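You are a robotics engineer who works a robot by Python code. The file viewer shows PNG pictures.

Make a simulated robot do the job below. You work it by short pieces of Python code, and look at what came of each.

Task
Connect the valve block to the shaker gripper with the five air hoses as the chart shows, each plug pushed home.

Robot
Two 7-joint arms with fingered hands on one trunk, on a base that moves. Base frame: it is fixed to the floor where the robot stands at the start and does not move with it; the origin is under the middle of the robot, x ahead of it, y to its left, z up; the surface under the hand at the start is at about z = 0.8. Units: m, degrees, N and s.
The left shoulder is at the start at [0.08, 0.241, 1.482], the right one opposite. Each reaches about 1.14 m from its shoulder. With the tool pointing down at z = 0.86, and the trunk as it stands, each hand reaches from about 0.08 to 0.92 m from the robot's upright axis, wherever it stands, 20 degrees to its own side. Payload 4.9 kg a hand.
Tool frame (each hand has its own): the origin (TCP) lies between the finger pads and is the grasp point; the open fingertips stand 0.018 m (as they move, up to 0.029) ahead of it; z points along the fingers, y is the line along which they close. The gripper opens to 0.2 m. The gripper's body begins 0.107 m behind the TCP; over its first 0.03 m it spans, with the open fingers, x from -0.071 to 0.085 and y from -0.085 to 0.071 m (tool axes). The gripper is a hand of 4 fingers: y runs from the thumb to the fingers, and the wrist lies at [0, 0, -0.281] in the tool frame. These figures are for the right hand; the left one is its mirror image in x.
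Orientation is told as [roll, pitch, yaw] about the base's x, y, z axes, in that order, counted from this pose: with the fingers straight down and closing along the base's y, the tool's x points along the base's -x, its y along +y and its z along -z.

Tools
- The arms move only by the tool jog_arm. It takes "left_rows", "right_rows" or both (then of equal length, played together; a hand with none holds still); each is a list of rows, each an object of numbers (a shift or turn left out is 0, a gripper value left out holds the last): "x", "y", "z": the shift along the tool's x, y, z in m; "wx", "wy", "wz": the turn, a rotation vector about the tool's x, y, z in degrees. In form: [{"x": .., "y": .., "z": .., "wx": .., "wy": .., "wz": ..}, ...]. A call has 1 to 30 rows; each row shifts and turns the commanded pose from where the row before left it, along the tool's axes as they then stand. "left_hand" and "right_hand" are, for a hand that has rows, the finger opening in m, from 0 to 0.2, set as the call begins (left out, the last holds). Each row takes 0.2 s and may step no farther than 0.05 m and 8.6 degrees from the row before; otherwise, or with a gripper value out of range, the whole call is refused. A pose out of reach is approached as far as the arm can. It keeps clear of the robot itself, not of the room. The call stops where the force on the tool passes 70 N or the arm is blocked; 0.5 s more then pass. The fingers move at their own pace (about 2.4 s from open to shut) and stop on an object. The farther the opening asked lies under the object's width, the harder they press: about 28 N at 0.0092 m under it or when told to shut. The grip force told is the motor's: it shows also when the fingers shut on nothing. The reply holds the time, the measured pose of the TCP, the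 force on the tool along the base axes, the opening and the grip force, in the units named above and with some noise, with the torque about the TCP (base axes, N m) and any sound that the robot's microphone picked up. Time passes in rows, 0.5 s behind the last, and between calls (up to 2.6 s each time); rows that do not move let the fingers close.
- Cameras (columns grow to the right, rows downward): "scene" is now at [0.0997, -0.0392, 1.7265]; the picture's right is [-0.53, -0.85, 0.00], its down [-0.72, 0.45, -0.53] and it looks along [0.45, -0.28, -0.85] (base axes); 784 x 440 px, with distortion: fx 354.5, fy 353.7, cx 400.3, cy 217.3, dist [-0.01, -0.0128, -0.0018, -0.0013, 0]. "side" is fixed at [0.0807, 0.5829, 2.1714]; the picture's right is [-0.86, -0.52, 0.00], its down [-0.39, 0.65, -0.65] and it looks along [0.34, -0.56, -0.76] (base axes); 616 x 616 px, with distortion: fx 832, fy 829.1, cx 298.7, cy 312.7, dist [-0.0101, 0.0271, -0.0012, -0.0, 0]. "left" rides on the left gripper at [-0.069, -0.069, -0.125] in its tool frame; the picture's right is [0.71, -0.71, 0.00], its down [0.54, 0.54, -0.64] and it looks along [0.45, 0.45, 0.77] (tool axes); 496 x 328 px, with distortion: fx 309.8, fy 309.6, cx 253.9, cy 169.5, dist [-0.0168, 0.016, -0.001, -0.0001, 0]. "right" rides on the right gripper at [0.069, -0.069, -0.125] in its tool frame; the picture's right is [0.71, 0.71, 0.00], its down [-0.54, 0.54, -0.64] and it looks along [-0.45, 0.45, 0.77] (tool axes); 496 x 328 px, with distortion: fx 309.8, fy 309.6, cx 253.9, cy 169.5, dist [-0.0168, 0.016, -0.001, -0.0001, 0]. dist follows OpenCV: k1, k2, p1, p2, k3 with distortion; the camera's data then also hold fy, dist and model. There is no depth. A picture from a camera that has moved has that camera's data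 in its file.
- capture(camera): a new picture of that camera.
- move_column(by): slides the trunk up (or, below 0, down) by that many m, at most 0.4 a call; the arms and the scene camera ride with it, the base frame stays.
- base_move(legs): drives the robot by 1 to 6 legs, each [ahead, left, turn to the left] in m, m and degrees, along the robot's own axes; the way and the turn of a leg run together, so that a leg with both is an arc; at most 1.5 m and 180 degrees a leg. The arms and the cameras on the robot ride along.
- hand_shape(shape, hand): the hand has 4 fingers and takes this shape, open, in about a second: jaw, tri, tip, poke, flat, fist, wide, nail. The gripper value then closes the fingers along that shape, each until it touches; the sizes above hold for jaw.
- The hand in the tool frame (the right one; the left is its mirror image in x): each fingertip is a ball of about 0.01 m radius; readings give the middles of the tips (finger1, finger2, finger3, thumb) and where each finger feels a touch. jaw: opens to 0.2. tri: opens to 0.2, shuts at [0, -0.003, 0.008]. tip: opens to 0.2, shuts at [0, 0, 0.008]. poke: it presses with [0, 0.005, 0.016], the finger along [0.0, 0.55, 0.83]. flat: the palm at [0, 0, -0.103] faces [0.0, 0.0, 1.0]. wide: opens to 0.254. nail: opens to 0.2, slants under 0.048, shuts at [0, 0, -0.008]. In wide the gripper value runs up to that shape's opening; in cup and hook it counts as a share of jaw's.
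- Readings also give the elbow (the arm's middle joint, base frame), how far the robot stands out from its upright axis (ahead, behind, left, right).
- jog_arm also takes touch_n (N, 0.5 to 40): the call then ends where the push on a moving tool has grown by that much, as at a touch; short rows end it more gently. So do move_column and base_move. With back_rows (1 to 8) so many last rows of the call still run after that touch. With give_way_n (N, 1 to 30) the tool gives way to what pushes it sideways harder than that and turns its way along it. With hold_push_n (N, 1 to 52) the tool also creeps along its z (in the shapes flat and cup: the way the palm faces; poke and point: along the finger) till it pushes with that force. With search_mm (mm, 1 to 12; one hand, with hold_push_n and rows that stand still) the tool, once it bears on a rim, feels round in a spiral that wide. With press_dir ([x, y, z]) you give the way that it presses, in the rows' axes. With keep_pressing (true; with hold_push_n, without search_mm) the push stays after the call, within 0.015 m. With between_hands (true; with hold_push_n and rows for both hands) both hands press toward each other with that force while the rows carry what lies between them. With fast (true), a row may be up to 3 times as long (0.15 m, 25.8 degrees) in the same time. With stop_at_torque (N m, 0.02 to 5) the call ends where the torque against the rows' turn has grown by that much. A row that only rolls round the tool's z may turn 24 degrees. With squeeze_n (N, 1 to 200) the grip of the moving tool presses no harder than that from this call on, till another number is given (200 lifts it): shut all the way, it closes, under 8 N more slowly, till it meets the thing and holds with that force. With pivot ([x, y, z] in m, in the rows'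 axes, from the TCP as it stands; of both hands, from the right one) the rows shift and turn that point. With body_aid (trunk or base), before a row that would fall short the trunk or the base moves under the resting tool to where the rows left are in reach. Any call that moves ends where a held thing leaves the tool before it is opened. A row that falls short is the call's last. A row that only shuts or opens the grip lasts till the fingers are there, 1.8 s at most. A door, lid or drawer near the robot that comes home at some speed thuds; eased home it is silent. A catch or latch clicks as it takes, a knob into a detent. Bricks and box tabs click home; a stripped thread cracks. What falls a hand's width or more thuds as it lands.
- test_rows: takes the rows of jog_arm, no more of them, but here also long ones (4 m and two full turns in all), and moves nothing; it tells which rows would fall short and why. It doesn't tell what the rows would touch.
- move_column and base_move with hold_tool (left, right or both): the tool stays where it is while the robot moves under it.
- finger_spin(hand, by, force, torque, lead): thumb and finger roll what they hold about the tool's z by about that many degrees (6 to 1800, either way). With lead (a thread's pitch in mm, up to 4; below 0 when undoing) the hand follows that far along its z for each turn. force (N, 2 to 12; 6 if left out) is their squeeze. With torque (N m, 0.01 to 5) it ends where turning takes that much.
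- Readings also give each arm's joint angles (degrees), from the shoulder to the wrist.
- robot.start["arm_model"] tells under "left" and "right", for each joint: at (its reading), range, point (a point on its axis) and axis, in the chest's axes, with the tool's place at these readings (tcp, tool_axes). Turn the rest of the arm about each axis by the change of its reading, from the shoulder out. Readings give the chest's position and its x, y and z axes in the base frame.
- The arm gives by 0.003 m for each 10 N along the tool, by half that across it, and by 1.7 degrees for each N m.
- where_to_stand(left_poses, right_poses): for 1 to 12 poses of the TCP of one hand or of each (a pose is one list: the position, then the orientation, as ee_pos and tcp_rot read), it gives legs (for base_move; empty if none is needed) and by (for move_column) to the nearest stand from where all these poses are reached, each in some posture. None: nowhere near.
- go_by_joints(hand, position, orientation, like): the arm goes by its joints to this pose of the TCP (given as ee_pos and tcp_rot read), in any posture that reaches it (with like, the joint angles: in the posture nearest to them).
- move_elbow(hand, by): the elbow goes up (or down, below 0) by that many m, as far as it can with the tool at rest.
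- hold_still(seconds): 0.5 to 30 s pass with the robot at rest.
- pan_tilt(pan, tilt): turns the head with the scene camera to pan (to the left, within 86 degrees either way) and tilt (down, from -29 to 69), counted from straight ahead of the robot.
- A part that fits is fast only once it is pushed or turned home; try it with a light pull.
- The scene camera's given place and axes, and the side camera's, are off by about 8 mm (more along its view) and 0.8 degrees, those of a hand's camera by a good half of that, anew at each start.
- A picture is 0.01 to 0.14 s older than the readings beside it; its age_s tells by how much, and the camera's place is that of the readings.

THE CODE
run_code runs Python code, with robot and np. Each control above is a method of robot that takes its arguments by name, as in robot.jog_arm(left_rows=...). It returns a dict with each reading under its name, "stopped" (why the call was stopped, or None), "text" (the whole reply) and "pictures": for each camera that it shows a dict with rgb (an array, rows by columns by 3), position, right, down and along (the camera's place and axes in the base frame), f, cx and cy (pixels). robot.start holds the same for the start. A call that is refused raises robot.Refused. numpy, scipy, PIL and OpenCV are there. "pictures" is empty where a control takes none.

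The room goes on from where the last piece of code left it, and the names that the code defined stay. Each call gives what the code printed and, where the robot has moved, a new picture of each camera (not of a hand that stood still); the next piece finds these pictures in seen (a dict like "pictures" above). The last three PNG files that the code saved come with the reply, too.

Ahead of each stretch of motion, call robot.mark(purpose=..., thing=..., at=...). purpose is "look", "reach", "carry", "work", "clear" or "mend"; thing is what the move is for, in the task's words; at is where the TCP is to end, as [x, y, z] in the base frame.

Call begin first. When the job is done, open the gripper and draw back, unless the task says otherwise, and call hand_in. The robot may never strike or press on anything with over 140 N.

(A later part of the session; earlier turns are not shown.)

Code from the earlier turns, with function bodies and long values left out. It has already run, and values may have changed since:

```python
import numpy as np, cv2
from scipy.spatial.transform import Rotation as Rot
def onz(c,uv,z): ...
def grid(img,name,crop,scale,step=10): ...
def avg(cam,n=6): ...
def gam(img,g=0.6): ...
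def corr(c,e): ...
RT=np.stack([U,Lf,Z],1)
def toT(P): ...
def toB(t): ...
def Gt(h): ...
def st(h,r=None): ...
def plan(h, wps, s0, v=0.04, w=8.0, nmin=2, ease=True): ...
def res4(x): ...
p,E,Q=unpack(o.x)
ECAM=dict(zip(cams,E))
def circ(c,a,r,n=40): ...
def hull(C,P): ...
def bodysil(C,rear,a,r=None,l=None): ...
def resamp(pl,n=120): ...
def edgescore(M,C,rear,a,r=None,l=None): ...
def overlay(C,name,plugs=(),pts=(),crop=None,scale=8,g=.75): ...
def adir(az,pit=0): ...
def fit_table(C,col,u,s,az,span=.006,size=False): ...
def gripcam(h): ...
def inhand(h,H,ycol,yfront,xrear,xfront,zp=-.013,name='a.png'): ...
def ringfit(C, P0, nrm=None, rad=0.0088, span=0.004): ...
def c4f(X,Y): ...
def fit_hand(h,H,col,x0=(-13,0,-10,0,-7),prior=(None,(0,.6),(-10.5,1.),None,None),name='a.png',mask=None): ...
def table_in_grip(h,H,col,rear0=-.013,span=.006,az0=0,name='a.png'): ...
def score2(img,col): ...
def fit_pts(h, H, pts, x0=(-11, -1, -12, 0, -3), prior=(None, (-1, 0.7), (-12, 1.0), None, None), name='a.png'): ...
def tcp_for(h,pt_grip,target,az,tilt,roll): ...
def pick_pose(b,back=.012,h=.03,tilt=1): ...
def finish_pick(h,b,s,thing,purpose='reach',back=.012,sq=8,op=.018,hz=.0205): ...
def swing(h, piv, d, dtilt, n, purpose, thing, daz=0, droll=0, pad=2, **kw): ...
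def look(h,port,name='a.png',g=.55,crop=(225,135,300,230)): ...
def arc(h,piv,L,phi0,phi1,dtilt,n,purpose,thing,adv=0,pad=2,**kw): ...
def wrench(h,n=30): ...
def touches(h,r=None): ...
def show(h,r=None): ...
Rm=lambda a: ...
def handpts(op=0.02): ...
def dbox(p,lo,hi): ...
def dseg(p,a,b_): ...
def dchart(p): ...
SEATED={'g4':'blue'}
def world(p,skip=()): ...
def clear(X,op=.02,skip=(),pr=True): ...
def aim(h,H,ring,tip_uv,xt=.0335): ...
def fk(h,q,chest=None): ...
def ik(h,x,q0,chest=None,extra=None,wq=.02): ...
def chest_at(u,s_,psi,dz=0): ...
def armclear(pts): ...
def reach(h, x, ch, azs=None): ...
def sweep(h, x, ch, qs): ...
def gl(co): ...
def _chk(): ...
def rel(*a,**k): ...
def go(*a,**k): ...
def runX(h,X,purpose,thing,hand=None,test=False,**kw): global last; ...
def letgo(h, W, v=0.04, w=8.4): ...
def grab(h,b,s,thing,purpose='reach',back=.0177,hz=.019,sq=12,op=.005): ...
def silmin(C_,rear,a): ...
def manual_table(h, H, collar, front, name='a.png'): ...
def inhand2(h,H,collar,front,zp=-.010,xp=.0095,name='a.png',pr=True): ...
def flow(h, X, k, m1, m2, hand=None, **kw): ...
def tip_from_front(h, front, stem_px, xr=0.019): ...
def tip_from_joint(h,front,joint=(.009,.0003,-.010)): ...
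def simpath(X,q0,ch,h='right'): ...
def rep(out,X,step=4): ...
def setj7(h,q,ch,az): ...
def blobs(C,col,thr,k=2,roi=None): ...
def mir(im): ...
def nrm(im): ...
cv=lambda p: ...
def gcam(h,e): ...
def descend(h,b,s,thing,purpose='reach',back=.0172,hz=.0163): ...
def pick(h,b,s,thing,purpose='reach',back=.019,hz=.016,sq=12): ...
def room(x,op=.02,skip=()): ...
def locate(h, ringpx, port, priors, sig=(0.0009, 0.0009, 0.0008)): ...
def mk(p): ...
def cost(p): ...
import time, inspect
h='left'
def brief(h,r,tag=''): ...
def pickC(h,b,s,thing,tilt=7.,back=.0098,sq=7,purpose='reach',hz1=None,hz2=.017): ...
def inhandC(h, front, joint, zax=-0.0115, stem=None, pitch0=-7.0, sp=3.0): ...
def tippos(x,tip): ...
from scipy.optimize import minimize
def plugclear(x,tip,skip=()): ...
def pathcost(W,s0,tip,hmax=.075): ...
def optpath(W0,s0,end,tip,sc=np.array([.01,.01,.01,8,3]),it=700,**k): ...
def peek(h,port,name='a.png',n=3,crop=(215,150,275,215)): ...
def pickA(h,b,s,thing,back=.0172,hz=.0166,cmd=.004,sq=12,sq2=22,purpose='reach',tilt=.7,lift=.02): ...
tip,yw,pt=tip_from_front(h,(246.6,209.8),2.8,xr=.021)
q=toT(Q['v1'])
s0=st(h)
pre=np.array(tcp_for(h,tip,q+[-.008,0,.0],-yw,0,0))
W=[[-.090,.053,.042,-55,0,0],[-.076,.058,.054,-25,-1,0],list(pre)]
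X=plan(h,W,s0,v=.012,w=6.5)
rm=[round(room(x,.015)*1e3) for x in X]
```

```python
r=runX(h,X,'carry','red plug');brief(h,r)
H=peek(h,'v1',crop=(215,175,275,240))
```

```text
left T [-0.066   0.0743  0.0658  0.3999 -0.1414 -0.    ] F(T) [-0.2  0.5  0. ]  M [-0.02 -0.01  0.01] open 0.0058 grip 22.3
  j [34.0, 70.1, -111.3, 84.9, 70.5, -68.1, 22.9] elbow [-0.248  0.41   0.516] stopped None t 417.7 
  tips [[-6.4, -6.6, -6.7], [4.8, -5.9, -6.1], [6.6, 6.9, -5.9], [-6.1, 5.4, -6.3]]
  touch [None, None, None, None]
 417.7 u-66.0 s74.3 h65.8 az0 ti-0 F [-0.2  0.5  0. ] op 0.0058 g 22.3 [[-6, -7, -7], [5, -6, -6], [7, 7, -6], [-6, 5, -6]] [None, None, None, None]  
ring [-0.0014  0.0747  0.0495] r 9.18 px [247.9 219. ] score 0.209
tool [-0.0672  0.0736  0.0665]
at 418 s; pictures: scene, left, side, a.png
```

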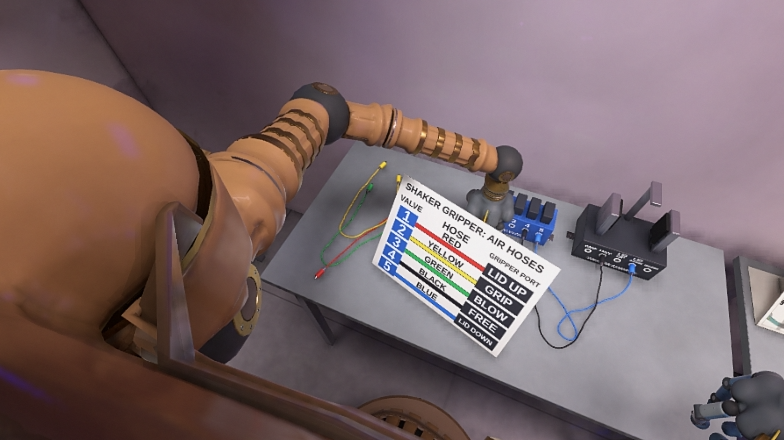

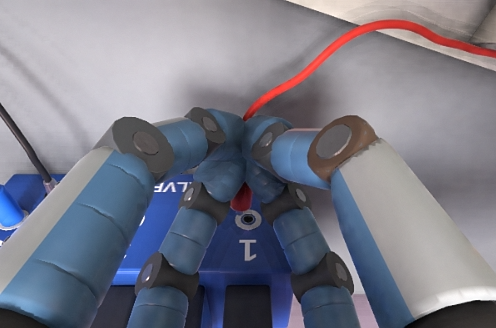

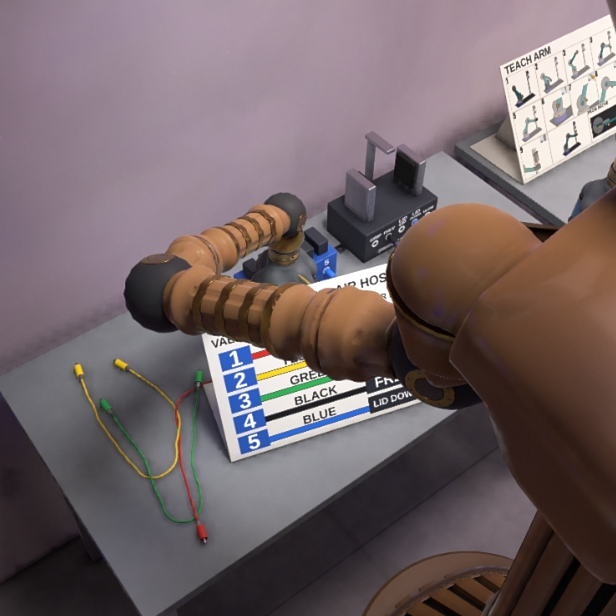

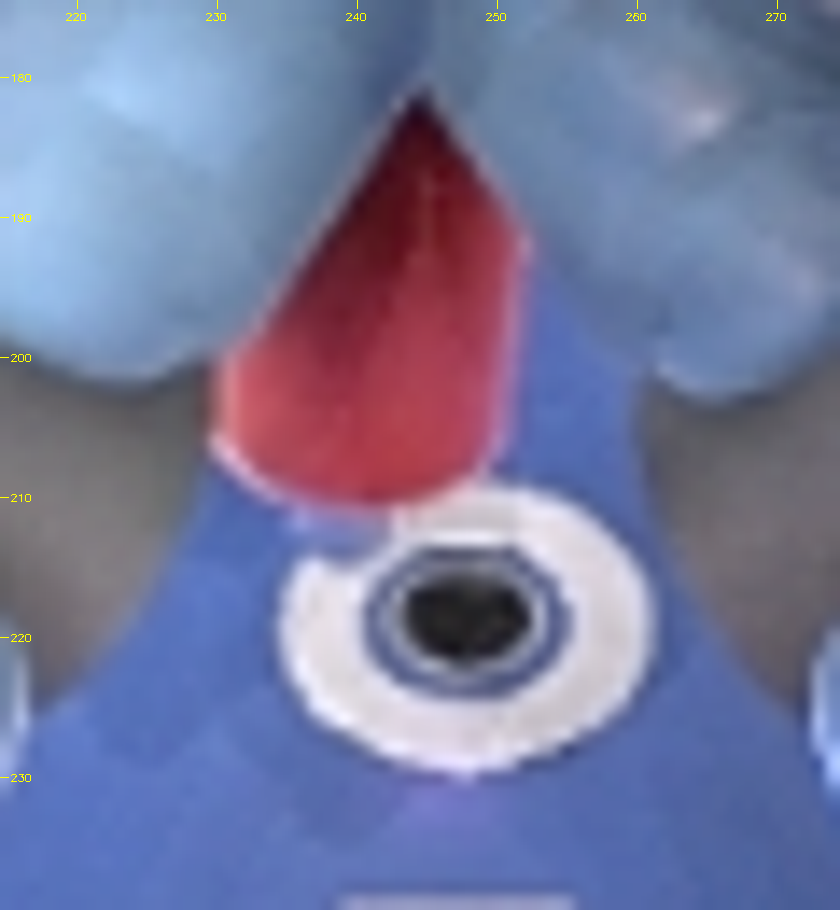

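```python
r=swing(h,np.array([.055,-.0056,-.013]),[.005,.0061,0],0,3,'work','red plug into valve port 1',daz=6,pad=0,quiet=True);brief(h,r)
H=peek(h,'v1',crop=(215,175,275,240))
```

```text
418.7 u-61.5 s73.8 h65.7 az6 ti-0 F [ 0.6  0.1 -0.6] op 0.0058 g 21.7 [[-6, -7, -7], [5, -6, -6], [7, 7, -6], [-6, 5, -6]] [None, None, None, None]  
ring [-0.0014  0.075   0.0504] r 9.17 px [237.6 213.5] score 0.104
tool [-0.0608  0.075   0.0667]
at 419 s; pictures: scene, left, side, a.png
```

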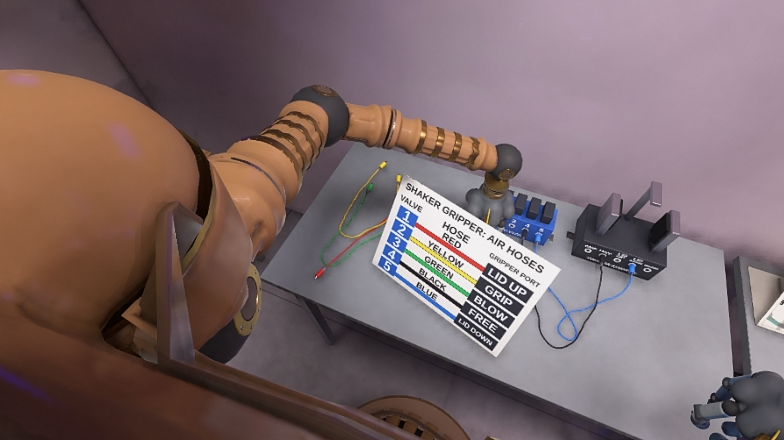

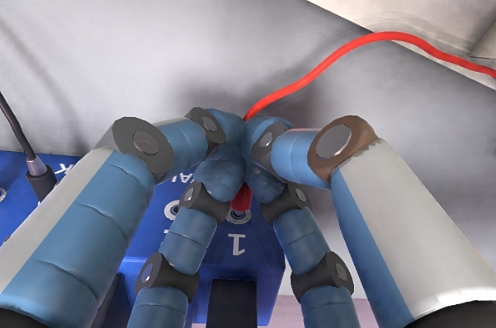

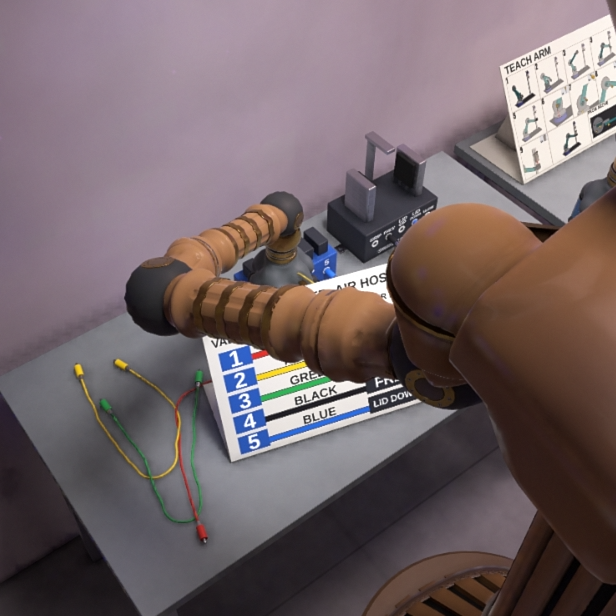

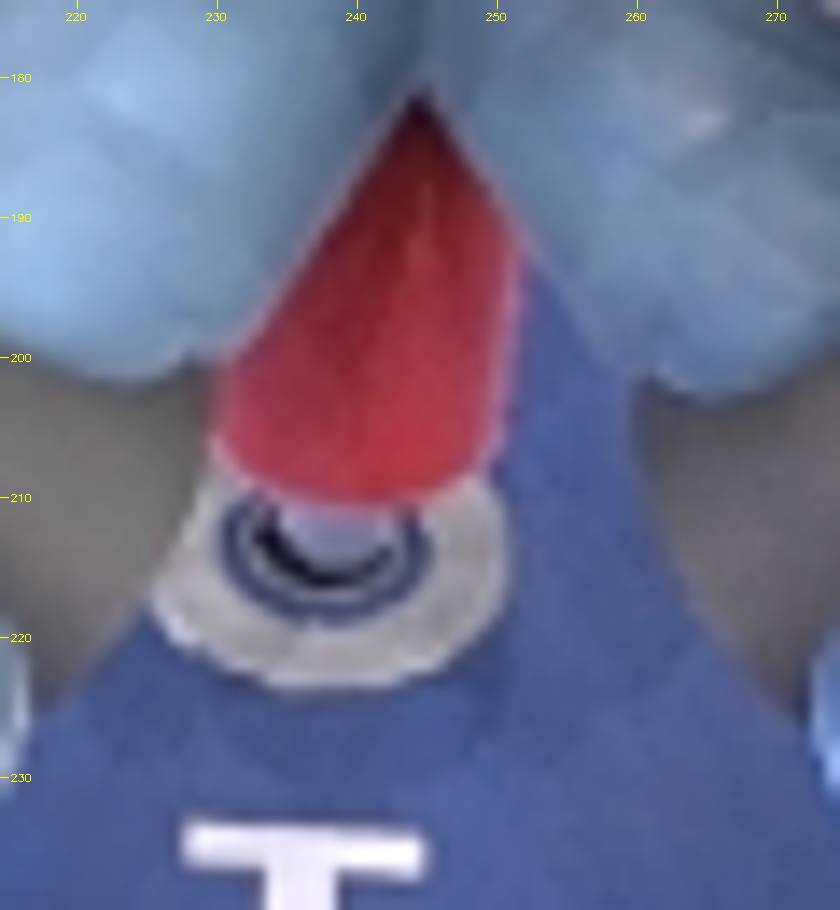

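```python
r=rel(h,[[.002,-.0005,-.001],[.002,0,-.0018],[.0018,0,-.0015],[0,0,0],[0,0,0]],'work','red plug into valve port 1',quiet=True);brief(h,r);print(np.array(r.get(h+'_mean force'))@RT)
H=peek(h,'v1',crop=(215,175,275,240))
```

```text
420.2 u-56.2 s74.5 h61.9 az6 ti-0 F [-1.4 -0.7 -0.3] op 0.0052 g 9.4 [[-8, -7, -7], [6, -7, -7], [7, 7, -6], [-6, 7, -7]] [None, None, None, None]  
[-0.2121 -0.4093 -0.02  ]
ring [-0.0014  0.0757  0.0507] r 9.06 px [239.7 213.4] score 0.09
tool [-0.0558  0.0745  0.0629]
at 420 s; pictures: scene, left, side, a.png
```

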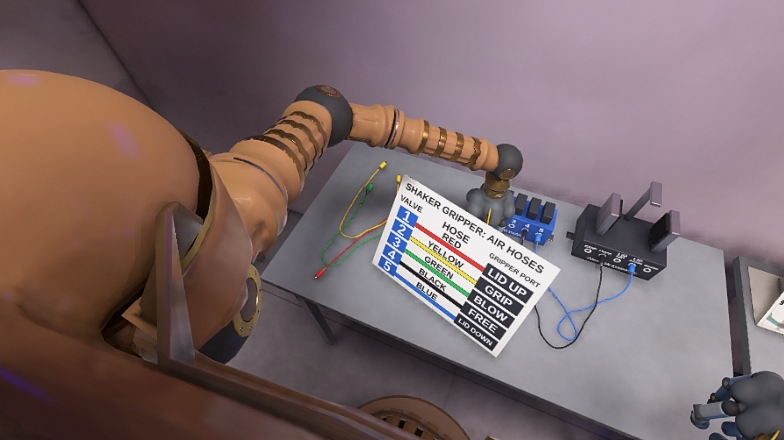

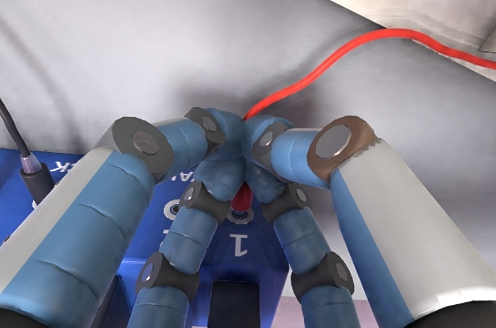

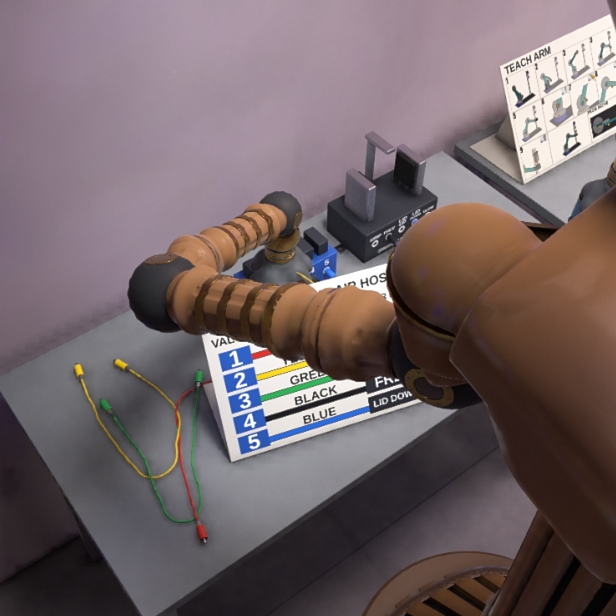

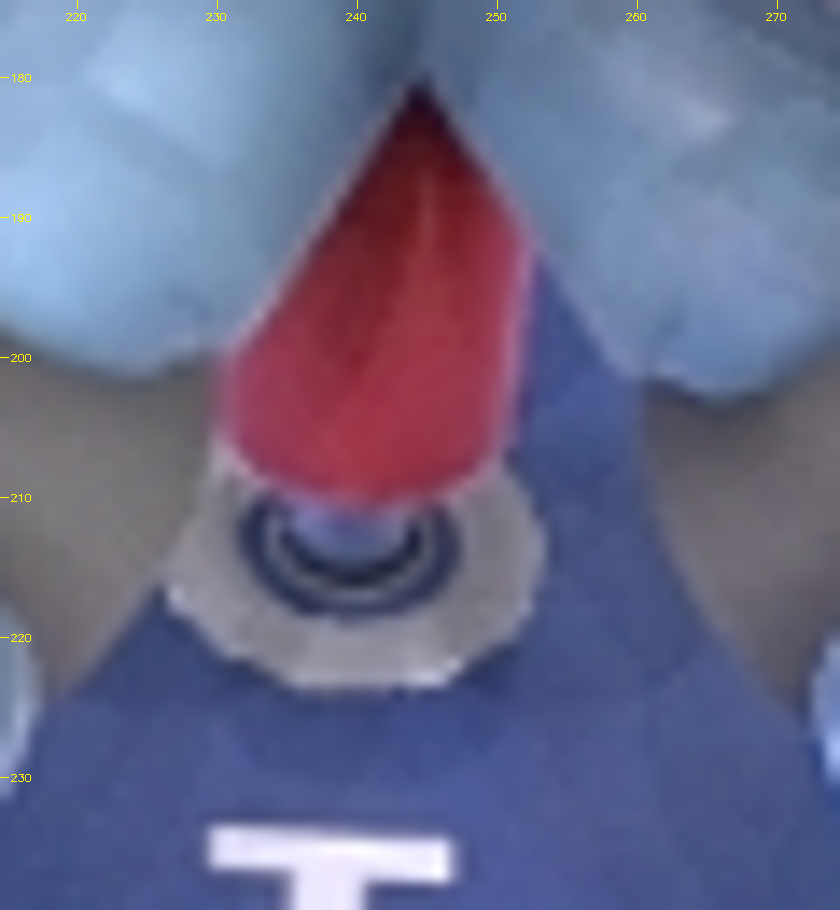

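```python
PK=np.array([.006,0,-.012])
r=swing(h,PK,[.010,0,0],4,5,'work','red plug into valve port 1',daz=-2,pad=0,quiet=True);brief(h,r)
if r.get('heard')!='snap' and (np.array(r[h+'_force'])@RT)[0]>-14:
    r=swing(h,PK,[.006,0,0],2,3,'work','red plug into valve port 1',daz=-1,pad=0,quiet=True);brief(h,r)
H=peek(h,'v1',n=2,crop=(215,165,275,230))
```

```text
421.6 u-50.0 s72.1 h61.5 az4 ti4 F [-9.6 -0.2  0. ] op 0.0045 g 21.8 [[-8, -6, -7], [4, -7, -5], [5, 8, -6], [-6, 7, -7]] [None, None, None, None]  
 422.5 u-44.9 s75.2 h61.0 az3 ti6 F [-12.1   0.4  -1.1] op 0.0045 g 22.2 [[-8, -6, -7], [3, -6, -6], [5, 8, -6], [-6, 7, -7]] [None, None, None, None] snap 
ring [-0.0014  0.0746  0.0496] r 8.68 px [244.  197.7] score 0.041
tool [-0.0471  0.0738  0.062 ]
at 423 s; pictures: scene, left, side, a.png
```

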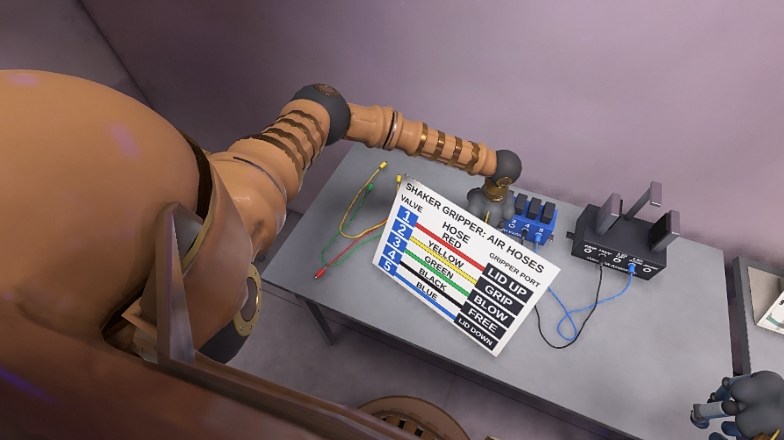

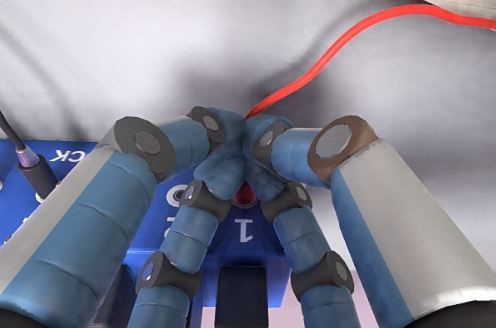

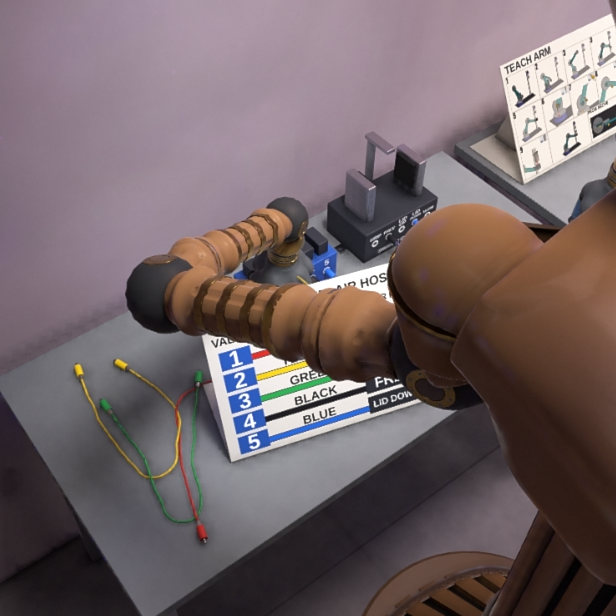

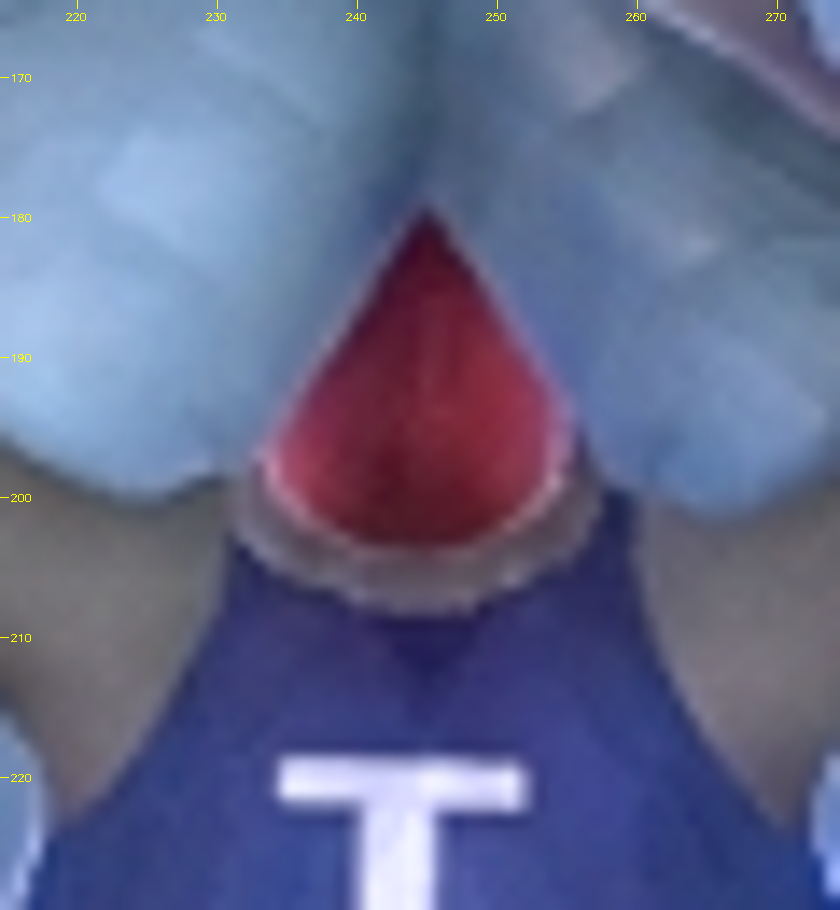

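```python
r=rel(h,[[-.004,0,0],[-.004,0,0],[-.003,0,0],[0,0,0],[0,0,0]],'work','red plug in valve port 1',quiet=True);brief(h,r);print(np.array(r.get(h+'_mean force'))@RT)
H=peek(h,'v1',n=2,crop=(215,165,275,230))
cs,_=avg('side',6);Cs=corr(cs,ECAM['side'])
grid(cs['rgb'],'b.png',(50,340,250,570),5)
```

```text
424.0 u-49.8 s75.0 h60.9 az3 ti6 F [ 2.6  0.4 -0.6] op 0.0042 g 22.2 [[-7, -7, -8], [6, -8, -6], [6, 6, -7], [-5, 5, -6]] [None, None, None, None]  
[2.4657 0.0903 0.06  ]
ring [-0.0014  0.0766  0.0499] r 8.11 px [242.7 201.6] score 0.063
tool [-0.0506  0.0766  0.0611]
at 424 s; pictures: scene, left, side, a.png, b.png
```

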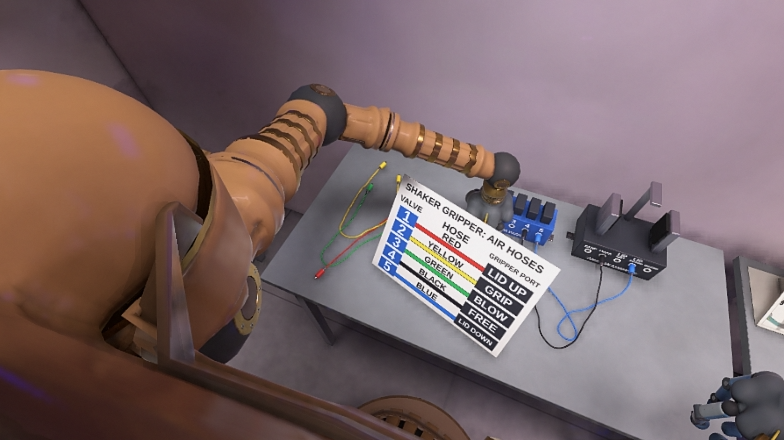

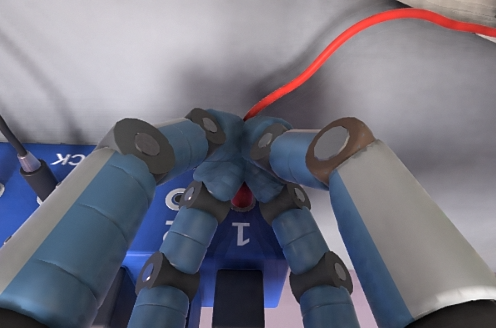

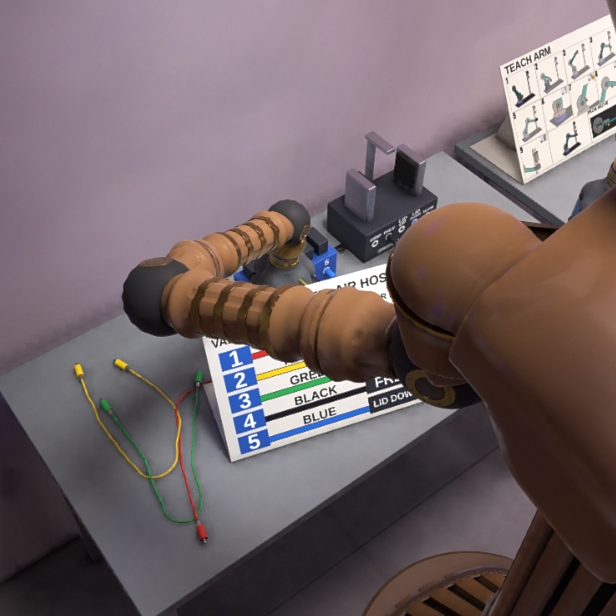

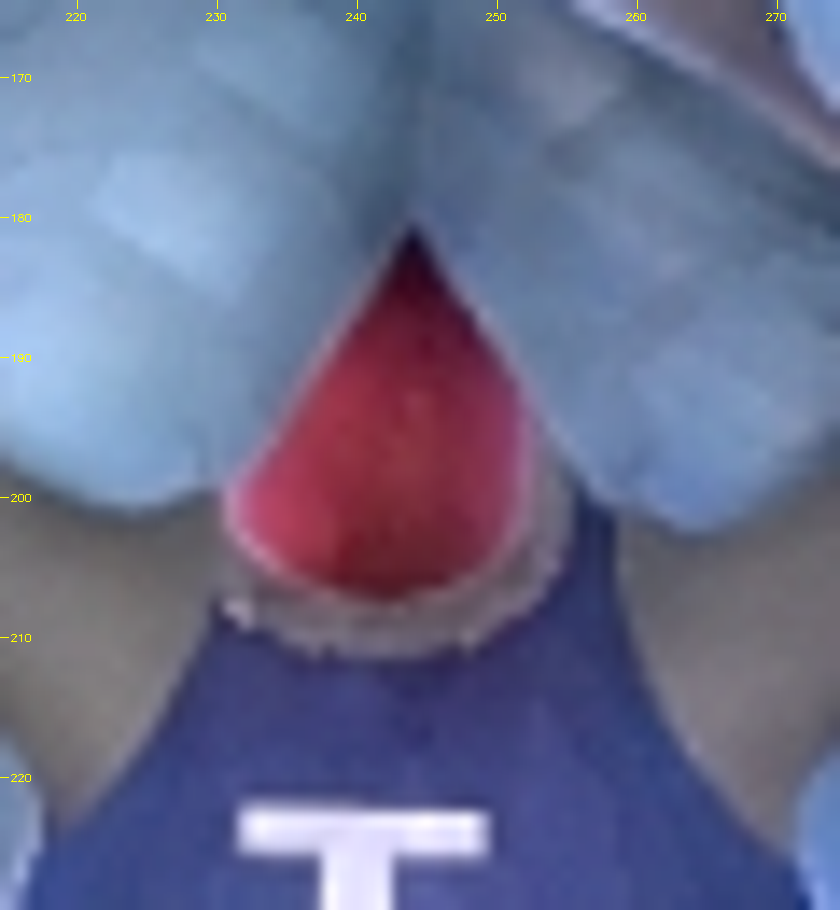

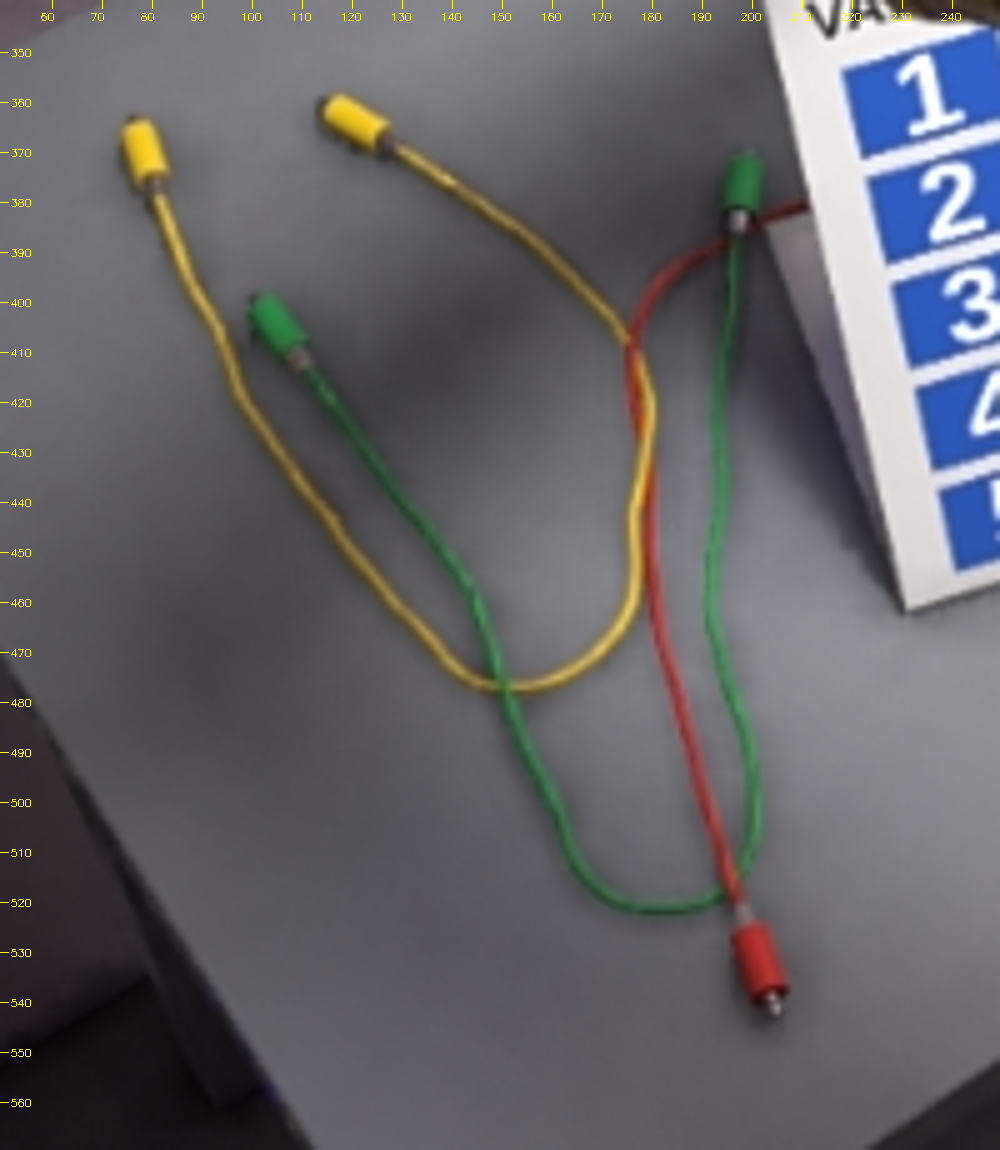

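```python
SEATED.append('v1') if isinstance(SEATED,list) else SEATED.add('v1')
print(SEATED)
def sidefit(Cs,col,prear,pfront,span=.006):
    a=toT(onz(Cs,prear,.809));f=toT(onz(Cs,pfront,.809));az=np.degrees(np.arctan2(f[1]-a[1],f[0]-a[0]))
    return fit_table(Cs,col,a[0],a[1],az,span=span)
PLG={}
for k,col,a,f in [('G1','green',(198,382),(199,371)),('G2','green',(108,409),(102,399)),('Y1','yellow',(126,366.5),(115,360.5)),('Y2','yellow',(80,375),(77,364)),('R2','red',(199.5,525),(204,538))]:
    print(k,end=' ');PLG[k]=sidefit(Cs,col,a,f)
for nm,pts in [('red',[(211,380),(204,383),(190,390),(180,398),(176,410),(179,440),(182,470),(190,500),(196,517)]),('green',[(197,390),(194,430),(192,460),(200,490),(198,513),(182,521),(165,512),(150,477),(135,445)])]:
    print(nm,[tuple(toT(onz(Cs,p,.8045))[:2].round(3).tolist()) for p in pts])
grid(gam(np.clip(cs['rgb']*1.6,0,255).astype('u1'),.8),'a.png',(160,365,220,470),11)
```

```text
Traceback (most recent call last):
  File "code266", line 2, in <module>
    SEATED.append('v1') if isinstance(SEATED,list) else SEATED.add('v1')
                                                        ^^^^^^^^^^
AttributeError: 'dict' object has no attribute 'add'
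at 424 s; pictures: none, as the robot has not moved
```

```python
print(SEATED);SEATED['v1']='red'
def sidefit(Cs,col,prear,pfront,span=.006):
    a=toT(onz(Cs,prear,.809));f=toT(onz(Cs,pfront,.809));az=np.degrees(np.arctan2(f[1]-a[1],f[0]-a[0]))
    return fit_table(Cs,col,a[0],a[1],az,span=span)
PLG={}
for k,col,a,f in [('G1','green',(198,382),(199,371)),('G2','green',(108,409),(102,399)),('Y1','yellow',(126,366.5),(115,360.5)),('Y2','yellow',(80,375),(77,364)),('R2','red',(199.5,525),(204,538))]:
    print(k,end=' ');PLG[k]=sidefit(Cs,col,a,f)
for nm,pts in [('red',[(211,380),(204,383),(190,390),(180,398),(176,410),(179,440),(182,470),(190,500),(196,517)]),('green',[(197,390),(194,430),(192,460),(200,490),(198,513),(182,521),(165,512),(150,477),(135,445)])]:
    print(nm,[tuple(toT(onz(Cs,p,.8045))[:2].round(3).tolist()) for p in pts])
grid(gam(np.clip(cs['rgb']*1.6,0,255).astype('u1'),.8),'a.png',(160,365,220,470),11)
```

```text
{'g4': 'blue', 'v5': 'blue', 'g2': 'black', 'v4': 'black'}
G1 plug rear u,s,az [-63.77 291.32 -38.56] score 0.089
G2 plug rear u,s,az [-15.31 467.92  -0.26] score 0.111
Y1 plug rear u,s,az [ 57.23 388.75  18.03] score 0.271
Y2 plug rear u,s,az [ 94.49 473.28 -13.72] score 0.272
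R2 plug rear u,s,az [-330.19  457.68  164.12] score 0.169
red [(-0.073, 0.265), (-0.07, 0.28), (-0.068, 0.312), (-0.073, 0.339), (-0.093, 0.36), (-0.156, 0.392), (-0.215, 0.422), (-0.277, 0.444), (-0.312, 0.453)]
green [(-0.077, 0.301), (-0.154, 0.357), (-0.208, 0.396), (-0.271, 0.418), (-0.308, 0.446), (-0.304, 0.477), (-0.271, 0.493), (-0.192, 0.478), (-0.115, 0.466)]
at 424 s; pictures: a.png
```

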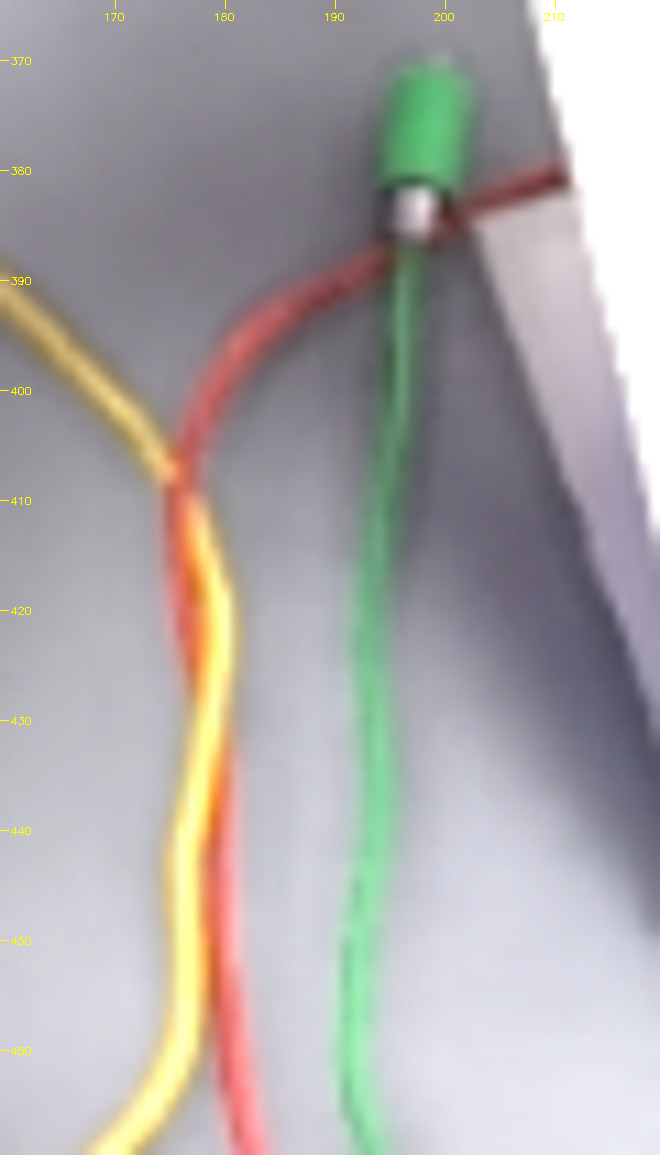

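```python
g=PLG['G1'];ga=adir(g[2]);tG=np.array([g[0]-.002,g[1],0])+ga*.035
print(tG,[round(room([tG[0],tG[1],hh_,g[2],0,0],.032)*1e3) for hh_ in (.018,.03,.045)]);clear(np.array([tG[0],tG[1],.018,g[2],0,0]),.032)
hov=tG-ga*.012
print('hover',round(room([hov[0],hov[1],.045,g[2],0,0],.032)*1e3))
for W in ([[-.052,.085,.088,0,3,0],[-.035,.135,.092,-22,0,0],[-.022,.20,.072,-38,0,0],[tG[0],tG[1],.045,g[2],0,0]],
          [[-.050,.085,.090,-2,2,0],[-.030,.13,.092,-35,0,0],[-.015,.20,.072,-45,0,0],[tG[0],tG[1],.045,g[2],0,0]]):
    X=letgo(h,W,v=.03)
    print([round(room(x,.03)*1e3) for x in X]);clear(X[4:],.03)
```

```text
[-0.0384  0.2695  0.    ] [24, 20, 16]
{'chart': (np.float64(30.0), 'cam', 0), 'table': (np.float64(1.0), 'FLdistal', 0)}
hover 16
[4, 5, 8, 6, 4, 2, 2, 2, 4, 10, 13, 9, 9, 13, 16]
{'valve': (np.float64(12.0), 'FRmiddle', 4), 'chart': (np.float64(7.9), 'cam', 2), 'table': (np.float64(28.0), 'FLdistal', 10), 'v1': (np.float64(18.2), 'FRdistal', 0)}
[4, 5, 8, 6, 4, 4, 4, 5, 8, 12, 13, 23, 23, 19, 17, 16, 16]
{'valve': (np.float64(10.7), 'FLdistal', 3), 'chart': (np.float64(9.6), 'cam', 1), 'table': (np.float64(28.0), 'FLdistal', 12), 'v1': (np.float64(17.7), 'FRdistal', 0)}
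at 424 s; pictures: none, as the robot has not moved
```

```python
HOSES={}
def hoseclear(p,skip=()):
    d=np.full(len(p),1.)
    for k,L in HOSES.items():
        if k in skip: continue
        for a,b_ in zip(L[:-1],L[1:]): d=np.minimum(d,dseg(p,a,b_)-.0025)
    return d
def roomall(X,op,tip=None,skip=()):
    # per pose: room to boxes and chart, to seated plugs and hoses, and of the carried plug
    X=np.atleast_2d(X);P,N=handpts(op)
    if tip is not None: P=np.vstack([P,np.r_[tip,.0025],np.r_[tip-[.012,0,0],.007],np.r_[tip-[.03,0,0],.007]])
    Rs=Rot.from_euler('ZYX',X[:,3:]*[1,-1,1],degrees=True).as_matrix()
    p=(X[:,None,:3]+np.einsum('nij,kj->nki',Rs,P[:,:3])).reshape(-1,3);D=world(p,skip);rr=np.tile(P[:,3],len(X));f=lambda d:(d-rr).reshape(len(X),-1)
    hard=f(np.minimum.reduce([D['valve'],D['gripbox'],D['chart']-.006,D['wall']]))
    soft=f(np.minimum.reduce([D[k] for k in SEATED if k not in skip]+[hoseclear(p,skip)])).min(1)
    n=len(N);return hard[:,:n].min(1),soft,(hard[:,n:].min(1) if tip is not None else np.full(len(X),.05))
def optpath(W0,s0,end,op,tip=None,skip=(),want=.014,sc=np.array([.01,.01,.01,8,3]),it=2500,hmin=.04,hmax=.11,wl=60):
    W0=np.array(W0,float)[:,:5];mk=lambda z:[list(w)+[0] for w in W0+z.reshape(-1,5)*sc]+[list(end)]
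    e0=[min(x[0],w) for x,w in zip(roomall(s0,op,tip,skip),(want,.012,.008))];e1_=[min(x[0],w) for x,w in zip(roomall(np.array(end),op,tip,skip),(want,.012,.008))]
    def cost(z):
        X=plan(h,mk(z),s0,v=.01,w=4,ease=False);n=len(X);i=np.arange(n);c=0
        for d,w,a,b_ in zip(roomall(X,op,tip,skip),(want,.012,.008),e0,e1_):
            lim=np.minimum(a+(w-a)*np.clip((i+1)/5,0,1),b_+(w-b_)*np.clip((n-1-i)/5,0,1));c+=np.sum(np.maximum(0,lim-d)**2)*1e6
        Y=np.vstack([s0,X]);dY=np.diff(Y,axis=0)
        c+=np.linalg.norm(dY[:,:3],axis=1).sum()*wl+np.abs(dY[:,3]).sum()*.05+np.abs(dY[:,4]).sum()*.08
        c+=np.sum(np.maximum(0,X[:,2]-hmax)**2)*1e6+np.sum(np.maximum(0,min(hmin,s0[2],end[2])-X[:,2])**2)*1e6
        return c+.02*z@z
    o=minimize(cost,np.zeros(W0.size),method='Powell',options=dict(maxfev=it,xtol=.05,ftol=1e-3));print('cost',round(o.fun,1),np.round(mk(o.x),3).tolist())
    return mk(o.x)
def report(X,op,tip=None,skip=()):
    for nm,d in zip(('hard','soft','plug'),roomall(X,op,tip,skip)): print(nm,np.minimum(99,(d*1e3).round()).astype(int).tolist())
HOSES['v1']=[[-.045,.075,.049],[-.065,.079,.042],[-.087,.10,.026],[-.105,.135,.008]]
s0=st(h);X0=np.array([s0+[-.0005,0,0,0,0,0],s0+[-.0015,0,0,0,0,0],s0+[-.003,0,.003,0,-1,0],s0+[-.005,0,.012,0,-2,0]])
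t0=time.time()
endG=[tG[0]-ga[0]*.006,tG[1]-ga[1]*.006,.045,g[2],0,0]
W=optpath([[-.052,.09,.085,-5,0],[-.030,.135,.085,-35,0],[-.015,.20,.07,-45,0]],X0[-1],endG,.03)
X=np.vstack([X0,plan(h,W,X0[-1],v=.03,w=8)]);report(X,.03);print(time.time()-t0,len(X))
print(runX(h,X,'clear','red plug',test=True))
```

```text
cost 90.7 [[-0.044, 0.089, 0.093, -5.969, -1.882, 0.0], [-0.033, 0.136, 0.079, -36.374, -3.574, 0.0], [-0.015, 0.182, 0.074, -53.16, 0.004, 0.0], [-0.043, 0.273, 0.045, -38.564, 0.0, 0.0]]
hard [4, 5, 7, 11, 10, 9, 9, 11, 13, 14, 15, 15, 27, 29, 23, 20, 17, 16]
soft [6, 5, 8, 13, 15, 21, 20, 18, 19, 23, 29, 39, 58, 77, 94, 99, 99, 99]
plug [50, 50, 50, 50, 50, 50, 50, 50, 50, 50, 50, 50, 50, 50, 50, 50, 50, 50]
23.98664426803589 18
every row is in reach
left fingertips at the last pose, as now bent (base frame): [[0.762, -0.184, 0.837], [0.769, -0.196, 0.838], [0.781, -0.19, 0.837], [0.774, -0.179, 0.838]]
at 424 s; pictures: scene, side
```

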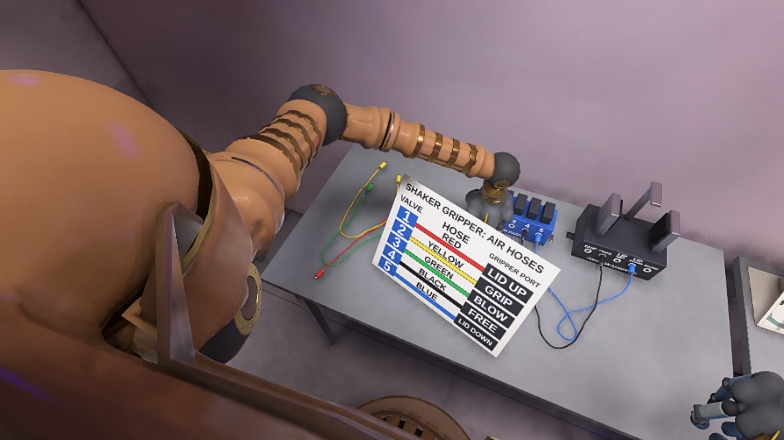

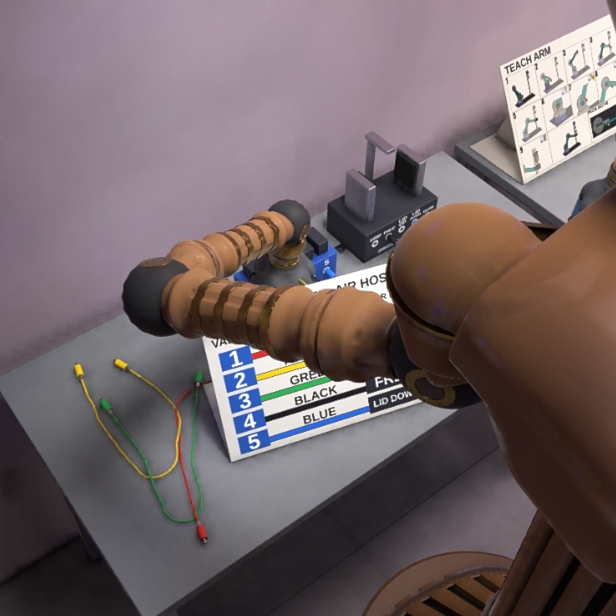

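```python
r=runX(h,X[:4],'clear','red plug',hand=.03) if False else None
robot.mark(purpose='clear',thing='red plug',at=[float(a) for a in toB(X[-1][:3])])
r=runX(h,X,'clear','red plug, then on to the green plug',hand=.03);brief(h,r)
Hl,_=avg('left',4)
b,c,s=table_in_grip(h,Hl,'green',rear0=-.029,span=.008)
```

```text
left T [ -0.0455   0.2734   0.0419 -38.4988   0.1414  -0.4243] F(T) [ 0.1 -0.4 -0.6]  M [-0.02 -0.03 -0.01] open 0.0298 grip 0.2
  j [51.0, 73.4, -118.5, 84.3, 74.6, -60.7, -33.0] elbow [-0.303  0.525  0.536] stopped None t 428.7 
  tips [[-18.5, -18.0, -9.1], [16.8, -16.8, -8.3], [17.7, 18.0, -8.2], [-18.2, 16.9, -8.2]]
  touch [None, None, None, None]
 428.7 u-45.5 s273.4 h41.9 az-38 ti0 F [ 0.1 -0.4 -0.6] op 0.0298 g 0.2 [[-19, -18, -9], [17, -17, -8], [18, 18, -8], [-18, 17, -8]] [None, None, None, None]  
plug rear u,s,az [-66.95 293.74 -38.04] score 0.079
tool [ -0.0456   0.2746   0.0418 -38.4679   0.1036  -0.3863] centre in grip frame [-15.7   2.  -32.7] yaw 0.4
at 429 s; pictures: scene, left, side, a.png
```

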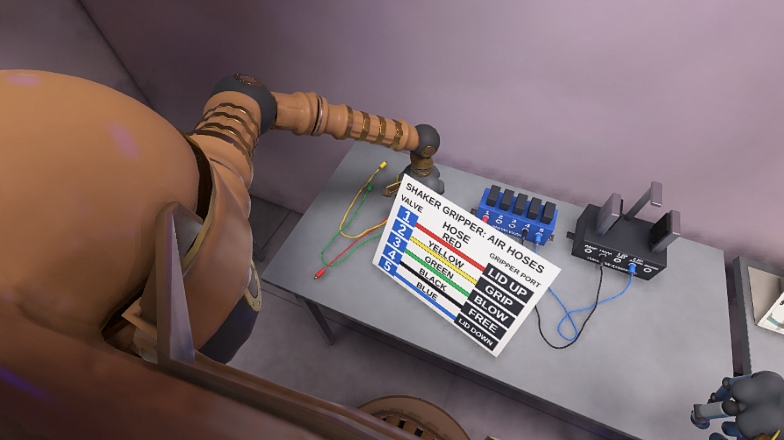

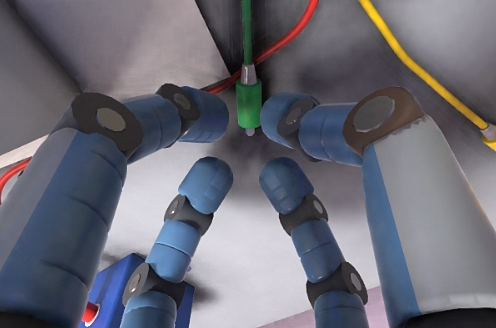

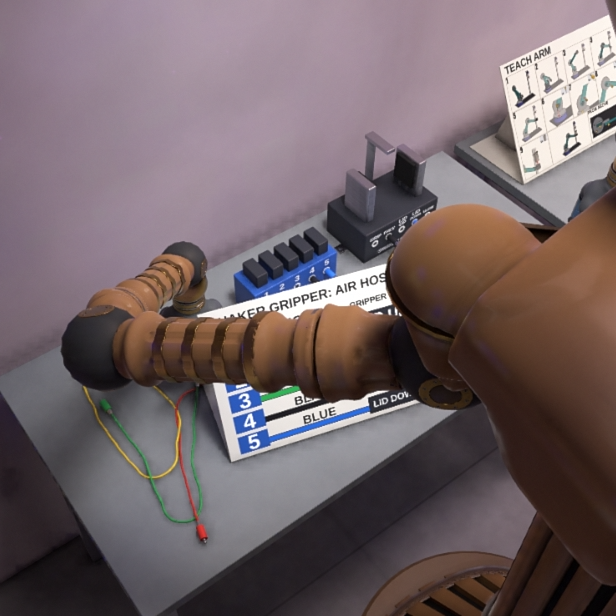

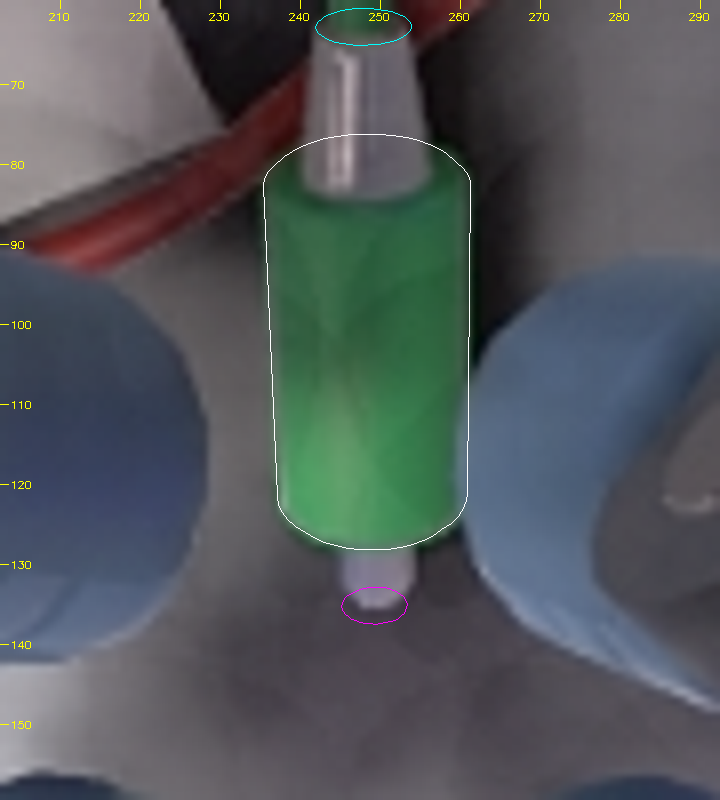

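```python
t=np.array([b[0],b[1],0])+adir(b[2])*.036;d=np.r_[t[:2]-s[:2],.0186-s[2]];da=b[2]-s[3]
brief(h,rel(h,[[d[0]*k,d[1]*k,d[2]*j,da*k,-s[4]*k,-s[5]*k] for k,j in zip([.6,.4,0],[.38,.38,.24])],'reach','green plug',quiet=True),'down')
r=rel(h,[[0,0,0]]*2,'reach','green plug',hand=.015,squeeze_n=6,quiet=True);brief(h,r,'pinch')
if r[h+'_gripper_force']>3:
    s1=st(h)
    X=plan(h,[[s1[0]+.008,s1[1]-.007,s1[2]+.003,-40,0,0],[-.012,.243,s1[2]+.004,-50,0,0],[.002,.214,s1[2]+.002,-58,0,0]],s1,v=.016,w=5)
    report(X,.02)
    r=runX(h,X,'carry','green plug',hand=.008);brief(h,r)
```

```text
down 429.7 u-37.4 s271.0 h20.7 az-38 ti0 F [ 0.7 -0.1 -0.1] op 0.0298 g 0.1 [[-19, -18, -9], [17, -17, -8], [18, 18, -8], [-18, 17, -8]] [None, None, None, None]  
pinch 431.0 u-37.2 s270.5 h21.2 az-38 ti-0 F [ 0.3 -0.3 -0.2] op 0.0203 g 6.3 [[-10, -14, -7], [8, -9, -4], [8, 9, -3], [-13, 13, -7]] [[-12, -8, -10], None, None, [-11, 6, -10]]  
hard [26, 34, 45, 48, 49, 47, 43]
soft [99, 99, 99, 88, 77, 69, 65]
plug [50, 50, 50, 50, 50, 50, 50]
left T [  0.0001   0.214    0.0228 -58.0996  -0.2121   0.2121] F(T) [-0.7 -0.1 -1. ]  M [ 0.01 -0.03  0.01] open 0.0203 grip 5.8
  j [40.2, 71.2, -116.3, 72.6, 77.5, -60.2, -53.7] elbow [-0.266  0.455  0.52 ] stopped None t 433.0 
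  tips [[-11.5, -14.2, -7.8], [8.3, -9.5, -3.8], [8.2, 8.9, -3.4], [-12.8, 12.7, -7.3]]
  touch [[-11.1, -6.9, -10.0], None, None, [-11.7, 5.4, -9.7]]
 433.0 u0.1 s214.0 h22.8 az-58 ti-0 F [-0.7 -0.1 -1. ] op 0.0203 g 5.8 [[-12, -14, -8], [8, -9, -4], [8, 9, -3], [-13, 13, -7]] [[-11, -7, -10], None, None, [-12, 5, -10]]
at 433 s; pictures: scene, left, side
```

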